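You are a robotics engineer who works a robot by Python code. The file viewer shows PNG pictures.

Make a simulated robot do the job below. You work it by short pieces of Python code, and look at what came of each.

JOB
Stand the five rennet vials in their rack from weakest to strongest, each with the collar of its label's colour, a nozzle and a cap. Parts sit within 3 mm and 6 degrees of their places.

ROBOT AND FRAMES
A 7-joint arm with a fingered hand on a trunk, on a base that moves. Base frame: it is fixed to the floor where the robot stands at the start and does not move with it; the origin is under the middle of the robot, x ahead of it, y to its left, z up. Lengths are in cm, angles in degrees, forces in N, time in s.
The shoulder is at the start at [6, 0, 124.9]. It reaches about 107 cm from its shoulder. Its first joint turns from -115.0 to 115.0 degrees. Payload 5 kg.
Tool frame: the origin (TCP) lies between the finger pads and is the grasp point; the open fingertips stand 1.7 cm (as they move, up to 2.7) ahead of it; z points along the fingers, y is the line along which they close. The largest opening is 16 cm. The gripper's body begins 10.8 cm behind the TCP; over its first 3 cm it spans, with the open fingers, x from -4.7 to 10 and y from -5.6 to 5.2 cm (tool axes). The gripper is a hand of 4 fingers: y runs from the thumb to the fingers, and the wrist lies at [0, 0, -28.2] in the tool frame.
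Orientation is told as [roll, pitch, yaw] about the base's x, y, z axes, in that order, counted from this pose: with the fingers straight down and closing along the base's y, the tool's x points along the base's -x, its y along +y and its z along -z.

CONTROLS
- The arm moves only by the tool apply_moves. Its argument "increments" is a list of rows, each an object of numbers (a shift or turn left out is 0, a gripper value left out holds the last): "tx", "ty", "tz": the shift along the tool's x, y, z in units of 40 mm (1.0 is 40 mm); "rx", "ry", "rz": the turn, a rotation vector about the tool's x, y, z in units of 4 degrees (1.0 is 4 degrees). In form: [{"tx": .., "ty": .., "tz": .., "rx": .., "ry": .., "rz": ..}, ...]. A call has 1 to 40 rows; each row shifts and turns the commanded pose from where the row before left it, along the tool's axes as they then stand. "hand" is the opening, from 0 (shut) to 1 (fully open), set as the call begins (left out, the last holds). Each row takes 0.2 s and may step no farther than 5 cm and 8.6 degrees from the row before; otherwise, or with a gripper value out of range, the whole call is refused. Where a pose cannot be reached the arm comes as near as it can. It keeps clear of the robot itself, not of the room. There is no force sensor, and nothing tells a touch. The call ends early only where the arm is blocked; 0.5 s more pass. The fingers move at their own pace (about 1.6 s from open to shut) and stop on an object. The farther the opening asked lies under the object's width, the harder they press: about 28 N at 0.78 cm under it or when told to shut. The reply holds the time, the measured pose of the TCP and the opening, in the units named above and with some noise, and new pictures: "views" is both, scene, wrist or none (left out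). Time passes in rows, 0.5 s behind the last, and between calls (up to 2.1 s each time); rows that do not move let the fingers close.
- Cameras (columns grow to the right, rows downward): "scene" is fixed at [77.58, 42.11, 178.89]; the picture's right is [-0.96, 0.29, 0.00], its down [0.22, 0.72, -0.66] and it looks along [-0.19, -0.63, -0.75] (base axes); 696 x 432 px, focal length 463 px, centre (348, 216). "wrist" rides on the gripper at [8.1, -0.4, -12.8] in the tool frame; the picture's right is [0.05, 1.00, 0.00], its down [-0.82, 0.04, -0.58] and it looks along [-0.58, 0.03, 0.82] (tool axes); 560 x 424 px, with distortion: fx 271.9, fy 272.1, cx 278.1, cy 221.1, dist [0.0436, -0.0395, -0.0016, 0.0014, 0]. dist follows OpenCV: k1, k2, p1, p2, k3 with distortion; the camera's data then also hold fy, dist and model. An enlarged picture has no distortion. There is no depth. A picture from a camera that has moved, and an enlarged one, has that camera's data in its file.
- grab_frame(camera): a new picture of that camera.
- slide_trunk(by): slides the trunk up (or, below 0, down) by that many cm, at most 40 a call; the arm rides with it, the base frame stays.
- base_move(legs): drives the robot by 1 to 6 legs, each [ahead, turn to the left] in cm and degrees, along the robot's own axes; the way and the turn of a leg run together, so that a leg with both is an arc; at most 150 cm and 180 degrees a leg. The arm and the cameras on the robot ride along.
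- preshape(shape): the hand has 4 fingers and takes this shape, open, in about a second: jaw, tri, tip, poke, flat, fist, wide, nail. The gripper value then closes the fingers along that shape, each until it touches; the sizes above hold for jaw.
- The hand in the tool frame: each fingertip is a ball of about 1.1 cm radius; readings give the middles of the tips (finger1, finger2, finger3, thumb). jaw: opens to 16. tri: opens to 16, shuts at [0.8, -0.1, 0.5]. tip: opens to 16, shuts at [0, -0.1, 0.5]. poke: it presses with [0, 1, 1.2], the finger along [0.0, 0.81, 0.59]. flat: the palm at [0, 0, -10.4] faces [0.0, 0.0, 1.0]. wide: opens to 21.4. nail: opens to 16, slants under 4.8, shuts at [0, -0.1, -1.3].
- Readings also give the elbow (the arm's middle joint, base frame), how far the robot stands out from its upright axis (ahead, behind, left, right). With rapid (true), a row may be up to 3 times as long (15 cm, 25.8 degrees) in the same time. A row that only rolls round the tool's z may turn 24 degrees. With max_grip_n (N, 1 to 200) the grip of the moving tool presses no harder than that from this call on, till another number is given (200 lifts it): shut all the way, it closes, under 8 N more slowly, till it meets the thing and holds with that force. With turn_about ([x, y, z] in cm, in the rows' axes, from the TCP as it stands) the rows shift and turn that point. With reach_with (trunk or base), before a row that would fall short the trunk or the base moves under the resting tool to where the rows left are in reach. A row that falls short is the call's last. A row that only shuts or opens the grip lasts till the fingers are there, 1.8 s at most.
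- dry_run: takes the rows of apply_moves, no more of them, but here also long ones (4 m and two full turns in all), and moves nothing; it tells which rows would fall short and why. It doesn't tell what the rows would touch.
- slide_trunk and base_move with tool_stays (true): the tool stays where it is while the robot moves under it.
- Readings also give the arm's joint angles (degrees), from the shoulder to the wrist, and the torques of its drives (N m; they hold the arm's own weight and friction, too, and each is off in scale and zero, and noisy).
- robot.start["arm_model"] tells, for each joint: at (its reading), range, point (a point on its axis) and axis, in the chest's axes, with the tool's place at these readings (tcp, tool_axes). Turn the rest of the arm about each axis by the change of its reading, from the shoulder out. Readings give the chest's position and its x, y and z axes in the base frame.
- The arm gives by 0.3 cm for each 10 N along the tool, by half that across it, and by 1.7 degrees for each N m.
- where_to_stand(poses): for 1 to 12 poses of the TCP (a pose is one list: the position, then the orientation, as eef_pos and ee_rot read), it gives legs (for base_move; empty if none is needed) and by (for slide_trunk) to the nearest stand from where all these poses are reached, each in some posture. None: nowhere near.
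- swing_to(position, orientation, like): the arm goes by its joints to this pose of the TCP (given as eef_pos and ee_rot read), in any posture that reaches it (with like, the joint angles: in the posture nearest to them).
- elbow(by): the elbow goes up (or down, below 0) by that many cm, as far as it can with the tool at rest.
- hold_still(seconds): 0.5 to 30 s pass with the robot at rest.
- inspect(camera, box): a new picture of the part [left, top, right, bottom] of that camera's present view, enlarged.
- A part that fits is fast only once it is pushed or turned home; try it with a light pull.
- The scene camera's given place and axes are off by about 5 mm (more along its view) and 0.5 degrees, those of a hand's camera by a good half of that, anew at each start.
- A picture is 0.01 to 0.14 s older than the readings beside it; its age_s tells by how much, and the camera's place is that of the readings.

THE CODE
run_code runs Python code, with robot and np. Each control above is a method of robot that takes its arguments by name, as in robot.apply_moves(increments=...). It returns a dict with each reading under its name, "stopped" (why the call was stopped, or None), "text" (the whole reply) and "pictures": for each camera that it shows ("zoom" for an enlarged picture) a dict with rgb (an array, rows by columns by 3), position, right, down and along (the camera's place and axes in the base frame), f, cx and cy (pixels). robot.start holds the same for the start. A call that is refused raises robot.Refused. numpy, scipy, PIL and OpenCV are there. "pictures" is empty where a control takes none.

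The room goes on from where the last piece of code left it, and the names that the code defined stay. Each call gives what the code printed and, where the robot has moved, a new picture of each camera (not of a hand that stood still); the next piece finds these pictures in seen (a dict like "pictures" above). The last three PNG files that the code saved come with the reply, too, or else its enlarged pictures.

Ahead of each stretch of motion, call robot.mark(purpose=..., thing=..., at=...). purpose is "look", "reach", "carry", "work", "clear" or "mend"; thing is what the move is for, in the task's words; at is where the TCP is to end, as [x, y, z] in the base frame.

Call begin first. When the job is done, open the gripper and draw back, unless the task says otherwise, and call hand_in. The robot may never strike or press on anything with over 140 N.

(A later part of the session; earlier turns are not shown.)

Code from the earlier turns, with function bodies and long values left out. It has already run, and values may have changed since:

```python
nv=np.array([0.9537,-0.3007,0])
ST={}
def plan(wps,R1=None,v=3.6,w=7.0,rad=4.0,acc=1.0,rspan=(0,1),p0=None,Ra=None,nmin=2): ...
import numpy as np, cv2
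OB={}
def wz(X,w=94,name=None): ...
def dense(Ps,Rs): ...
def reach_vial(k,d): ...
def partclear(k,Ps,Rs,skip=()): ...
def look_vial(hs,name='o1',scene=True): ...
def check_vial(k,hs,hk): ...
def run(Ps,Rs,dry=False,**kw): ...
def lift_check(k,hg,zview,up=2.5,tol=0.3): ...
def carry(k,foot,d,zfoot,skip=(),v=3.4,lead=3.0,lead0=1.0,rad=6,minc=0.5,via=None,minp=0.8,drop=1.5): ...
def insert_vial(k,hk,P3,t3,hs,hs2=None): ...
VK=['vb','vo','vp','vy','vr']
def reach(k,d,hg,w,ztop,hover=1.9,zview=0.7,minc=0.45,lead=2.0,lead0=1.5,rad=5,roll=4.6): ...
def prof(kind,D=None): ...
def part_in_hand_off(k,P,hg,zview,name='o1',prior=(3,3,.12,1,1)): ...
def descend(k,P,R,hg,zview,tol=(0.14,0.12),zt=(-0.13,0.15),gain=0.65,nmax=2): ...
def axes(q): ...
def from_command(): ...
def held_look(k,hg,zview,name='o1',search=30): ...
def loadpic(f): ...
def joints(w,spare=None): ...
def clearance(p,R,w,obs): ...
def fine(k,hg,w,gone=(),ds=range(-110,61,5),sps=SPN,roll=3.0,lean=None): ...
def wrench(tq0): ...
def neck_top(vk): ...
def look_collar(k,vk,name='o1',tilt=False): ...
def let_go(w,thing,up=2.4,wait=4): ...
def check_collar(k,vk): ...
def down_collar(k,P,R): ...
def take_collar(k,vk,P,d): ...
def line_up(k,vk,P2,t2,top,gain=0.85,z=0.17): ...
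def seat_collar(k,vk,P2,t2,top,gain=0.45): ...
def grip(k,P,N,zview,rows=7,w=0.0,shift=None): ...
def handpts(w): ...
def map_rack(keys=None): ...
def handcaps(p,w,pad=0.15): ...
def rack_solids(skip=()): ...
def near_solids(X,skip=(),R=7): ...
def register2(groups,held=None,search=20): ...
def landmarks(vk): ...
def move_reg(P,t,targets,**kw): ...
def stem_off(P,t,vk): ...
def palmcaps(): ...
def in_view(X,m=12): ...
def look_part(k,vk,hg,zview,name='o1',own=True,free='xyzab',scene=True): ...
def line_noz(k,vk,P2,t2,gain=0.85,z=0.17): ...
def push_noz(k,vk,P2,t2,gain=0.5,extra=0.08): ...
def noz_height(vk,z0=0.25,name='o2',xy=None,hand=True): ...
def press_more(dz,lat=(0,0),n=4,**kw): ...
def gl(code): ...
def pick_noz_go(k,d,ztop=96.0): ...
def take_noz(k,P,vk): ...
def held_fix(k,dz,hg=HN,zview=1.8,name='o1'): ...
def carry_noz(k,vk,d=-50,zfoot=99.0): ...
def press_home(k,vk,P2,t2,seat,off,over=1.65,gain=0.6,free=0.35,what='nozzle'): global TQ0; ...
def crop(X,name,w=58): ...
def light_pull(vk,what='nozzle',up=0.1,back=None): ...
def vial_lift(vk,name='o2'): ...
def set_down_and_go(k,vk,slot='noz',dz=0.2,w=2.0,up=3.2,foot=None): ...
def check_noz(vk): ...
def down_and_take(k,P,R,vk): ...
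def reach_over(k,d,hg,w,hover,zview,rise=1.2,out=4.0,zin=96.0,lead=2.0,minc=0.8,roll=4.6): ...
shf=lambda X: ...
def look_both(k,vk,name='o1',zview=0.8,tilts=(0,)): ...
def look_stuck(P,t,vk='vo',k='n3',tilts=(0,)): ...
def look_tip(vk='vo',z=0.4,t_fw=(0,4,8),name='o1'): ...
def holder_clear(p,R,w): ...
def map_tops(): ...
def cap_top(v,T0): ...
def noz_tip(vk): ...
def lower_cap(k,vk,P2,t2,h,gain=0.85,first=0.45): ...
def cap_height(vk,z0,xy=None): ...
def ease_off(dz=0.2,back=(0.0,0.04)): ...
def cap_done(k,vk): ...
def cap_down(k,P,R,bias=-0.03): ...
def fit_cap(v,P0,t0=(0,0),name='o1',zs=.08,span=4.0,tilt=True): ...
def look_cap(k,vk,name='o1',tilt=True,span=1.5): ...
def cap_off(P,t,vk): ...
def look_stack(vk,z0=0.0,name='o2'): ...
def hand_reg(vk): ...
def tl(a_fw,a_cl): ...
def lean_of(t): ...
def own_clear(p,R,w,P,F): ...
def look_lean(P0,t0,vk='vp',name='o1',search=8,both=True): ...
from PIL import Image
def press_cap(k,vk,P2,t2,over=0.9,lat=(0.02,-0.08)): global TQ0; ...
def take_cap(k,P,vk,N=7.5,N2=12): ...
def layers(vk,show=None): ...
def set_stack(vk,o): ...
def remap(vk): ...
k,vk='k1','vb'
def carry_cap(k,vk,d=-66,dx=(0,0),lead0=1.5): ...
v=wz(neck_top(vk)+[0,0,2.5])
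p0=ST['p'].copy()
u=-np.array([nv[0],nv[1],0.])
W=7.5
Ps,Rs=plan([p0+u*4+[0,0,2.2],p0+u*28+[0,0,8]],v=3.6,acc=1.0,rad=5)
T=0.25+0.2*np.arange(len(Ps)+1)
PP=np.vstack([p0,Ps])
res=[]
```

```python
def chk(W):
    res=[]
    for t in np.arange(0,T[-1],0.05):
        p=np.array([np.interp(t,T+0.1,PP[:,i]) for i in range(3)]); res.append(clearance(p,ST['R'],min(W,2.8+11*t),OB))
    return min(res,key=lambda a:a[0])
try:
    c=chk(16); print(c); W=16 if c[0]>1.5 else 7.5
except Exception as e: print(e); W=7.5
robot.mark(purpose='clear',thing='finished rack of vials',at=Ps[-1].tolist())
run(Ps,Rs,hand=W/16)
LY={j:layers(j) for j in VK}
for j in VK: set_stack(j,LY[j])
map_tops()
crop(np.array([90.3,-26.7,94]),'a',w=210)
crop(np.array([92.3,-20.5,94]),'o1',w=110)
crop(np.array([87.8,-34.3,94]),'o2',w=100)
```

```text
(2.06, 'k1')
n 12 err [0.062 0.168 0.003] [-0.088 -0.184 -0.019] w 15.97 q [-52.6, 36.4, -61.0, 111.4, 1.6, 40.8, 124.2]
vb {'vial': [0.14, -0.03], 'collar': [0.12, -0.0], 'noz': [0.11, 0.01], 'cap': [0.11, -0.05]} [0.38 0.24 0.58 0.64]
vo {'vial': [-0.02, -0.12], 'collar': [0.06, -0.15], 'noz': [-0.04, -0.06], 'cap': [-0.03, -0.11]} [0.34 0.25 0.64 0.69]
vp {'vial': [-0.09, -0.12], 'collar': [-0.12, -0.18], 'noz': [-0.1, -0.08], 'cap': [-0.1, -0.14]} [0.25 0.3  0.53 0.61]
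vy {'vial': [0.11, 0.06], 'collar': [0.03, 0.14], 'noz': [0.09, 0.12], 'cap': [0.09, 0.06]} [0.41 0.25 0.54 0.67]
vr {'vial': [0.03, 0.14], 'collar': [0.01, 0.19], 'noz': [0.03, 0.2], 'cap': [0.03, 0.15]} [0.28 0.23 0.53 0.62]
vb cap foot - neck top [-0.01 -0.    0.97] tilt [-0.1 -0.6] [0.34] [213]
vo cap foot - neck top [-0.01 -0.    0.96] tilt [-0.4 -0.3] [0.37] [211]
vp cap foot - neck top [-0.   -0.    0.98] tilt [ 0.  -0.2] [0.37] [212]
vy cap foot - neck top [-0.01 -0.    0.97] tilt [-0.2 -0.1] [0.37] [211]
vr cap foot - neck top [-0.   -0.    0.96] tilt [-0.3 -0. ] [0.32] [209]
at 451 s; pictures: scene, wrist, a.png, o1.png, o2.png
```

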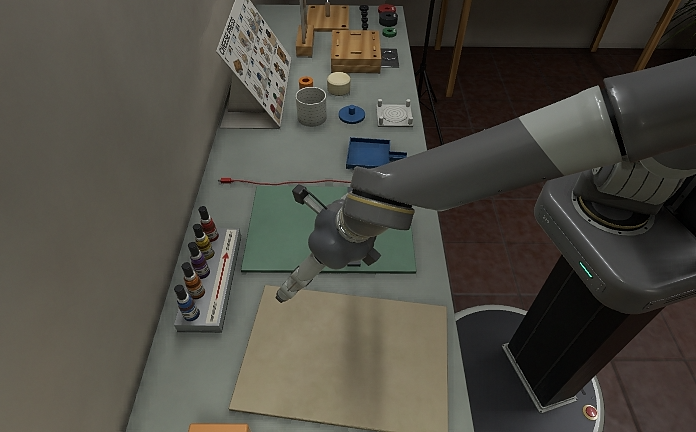

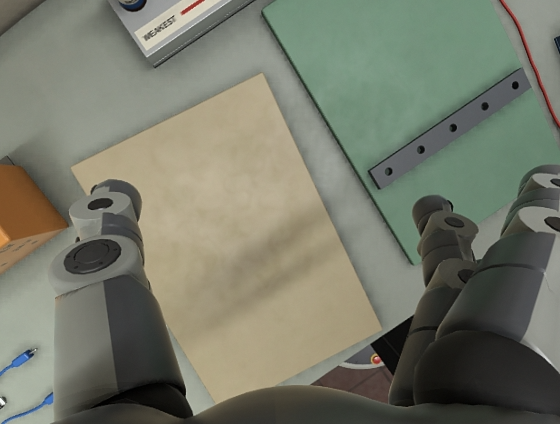

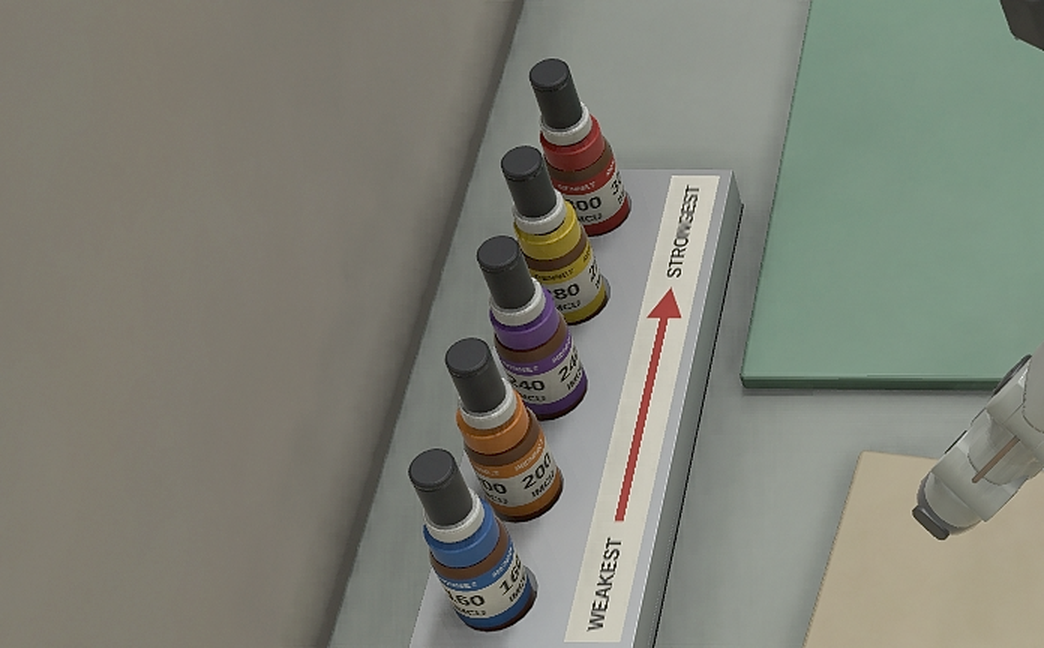

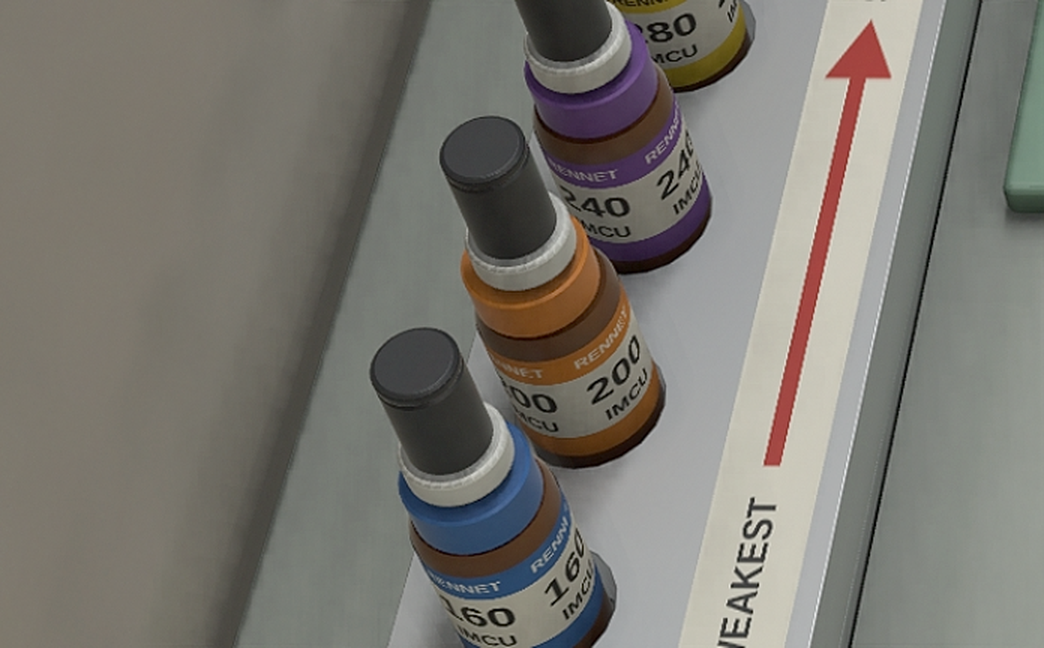

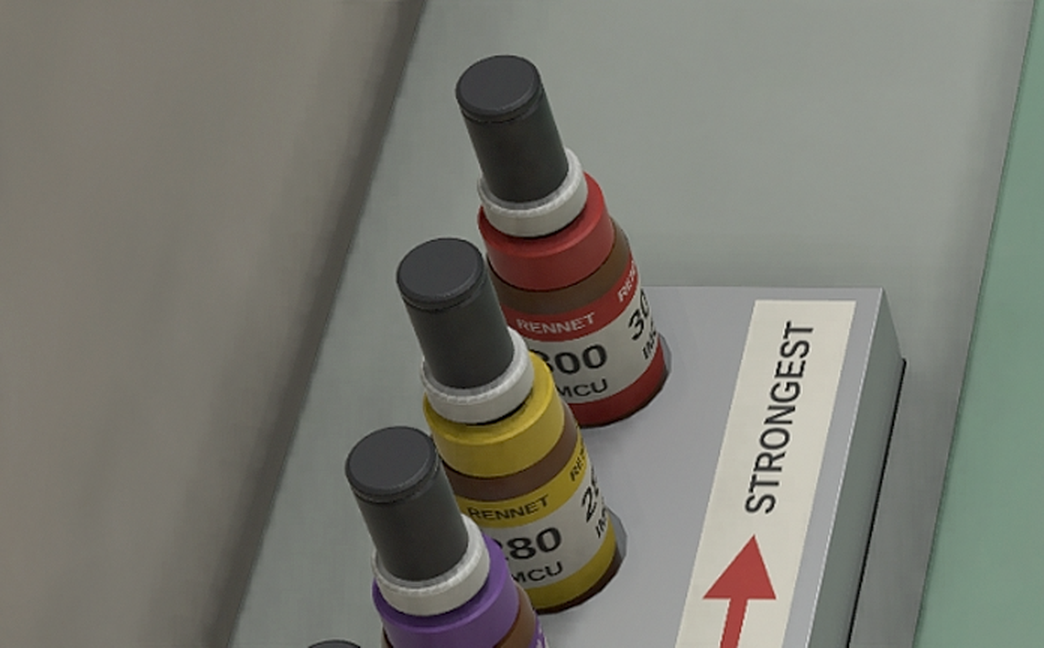

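```python
a=robot.start['pictures']['scene']['rgb']; b=robot.grab_frame(camera='scene')['pictures']['scene']['rgb']
Image.fromarray(np.vstack([a,b])).resize((1044,1296),Image.LANCZOS).save('s.png')
d=np.abs(a.astype(int)-b.astype(int)).max(2); Image.fromarray(np.clip(d*4,0,255).astype(np.uint8)).resize((1044,648)).save('a.png')
```

```text
at 451 s; pictures: s.png, a.png
```

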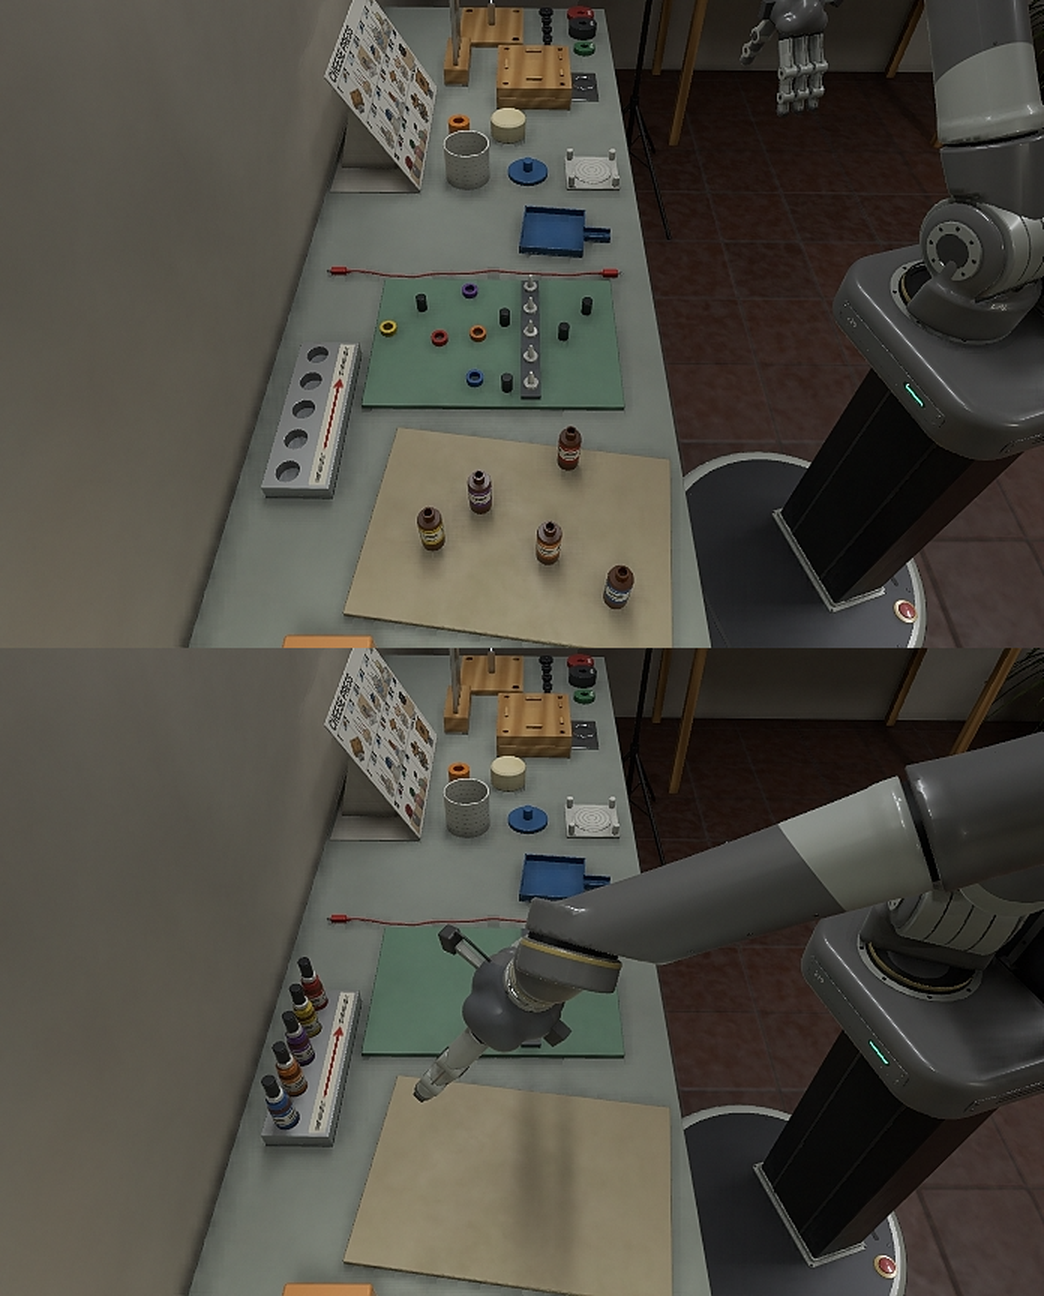

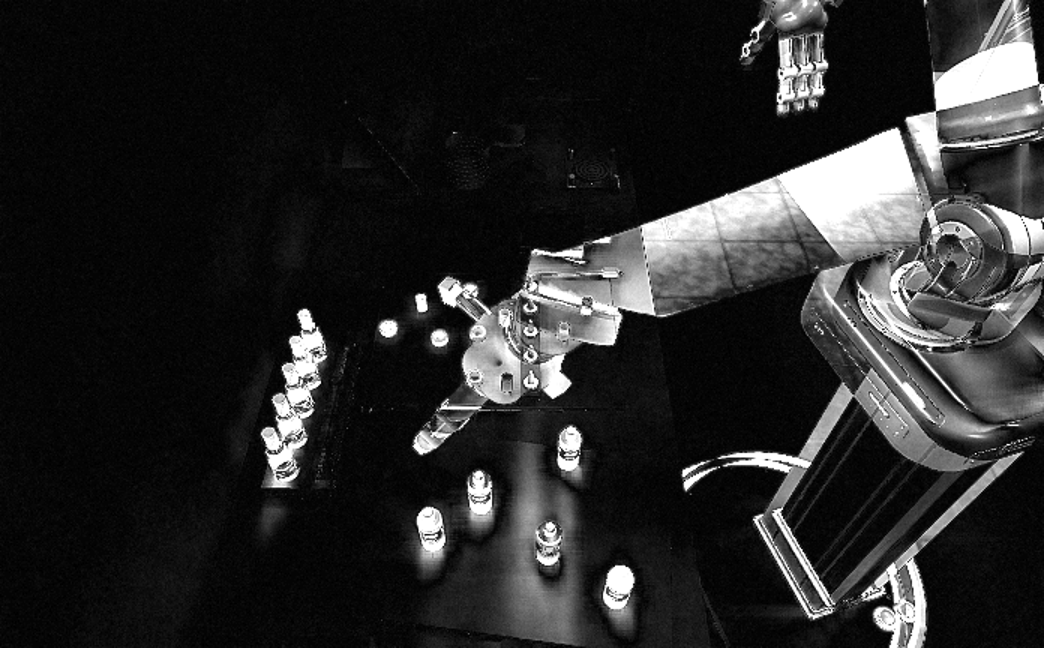

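Request:
hand_in()

```text
Handed in.
```

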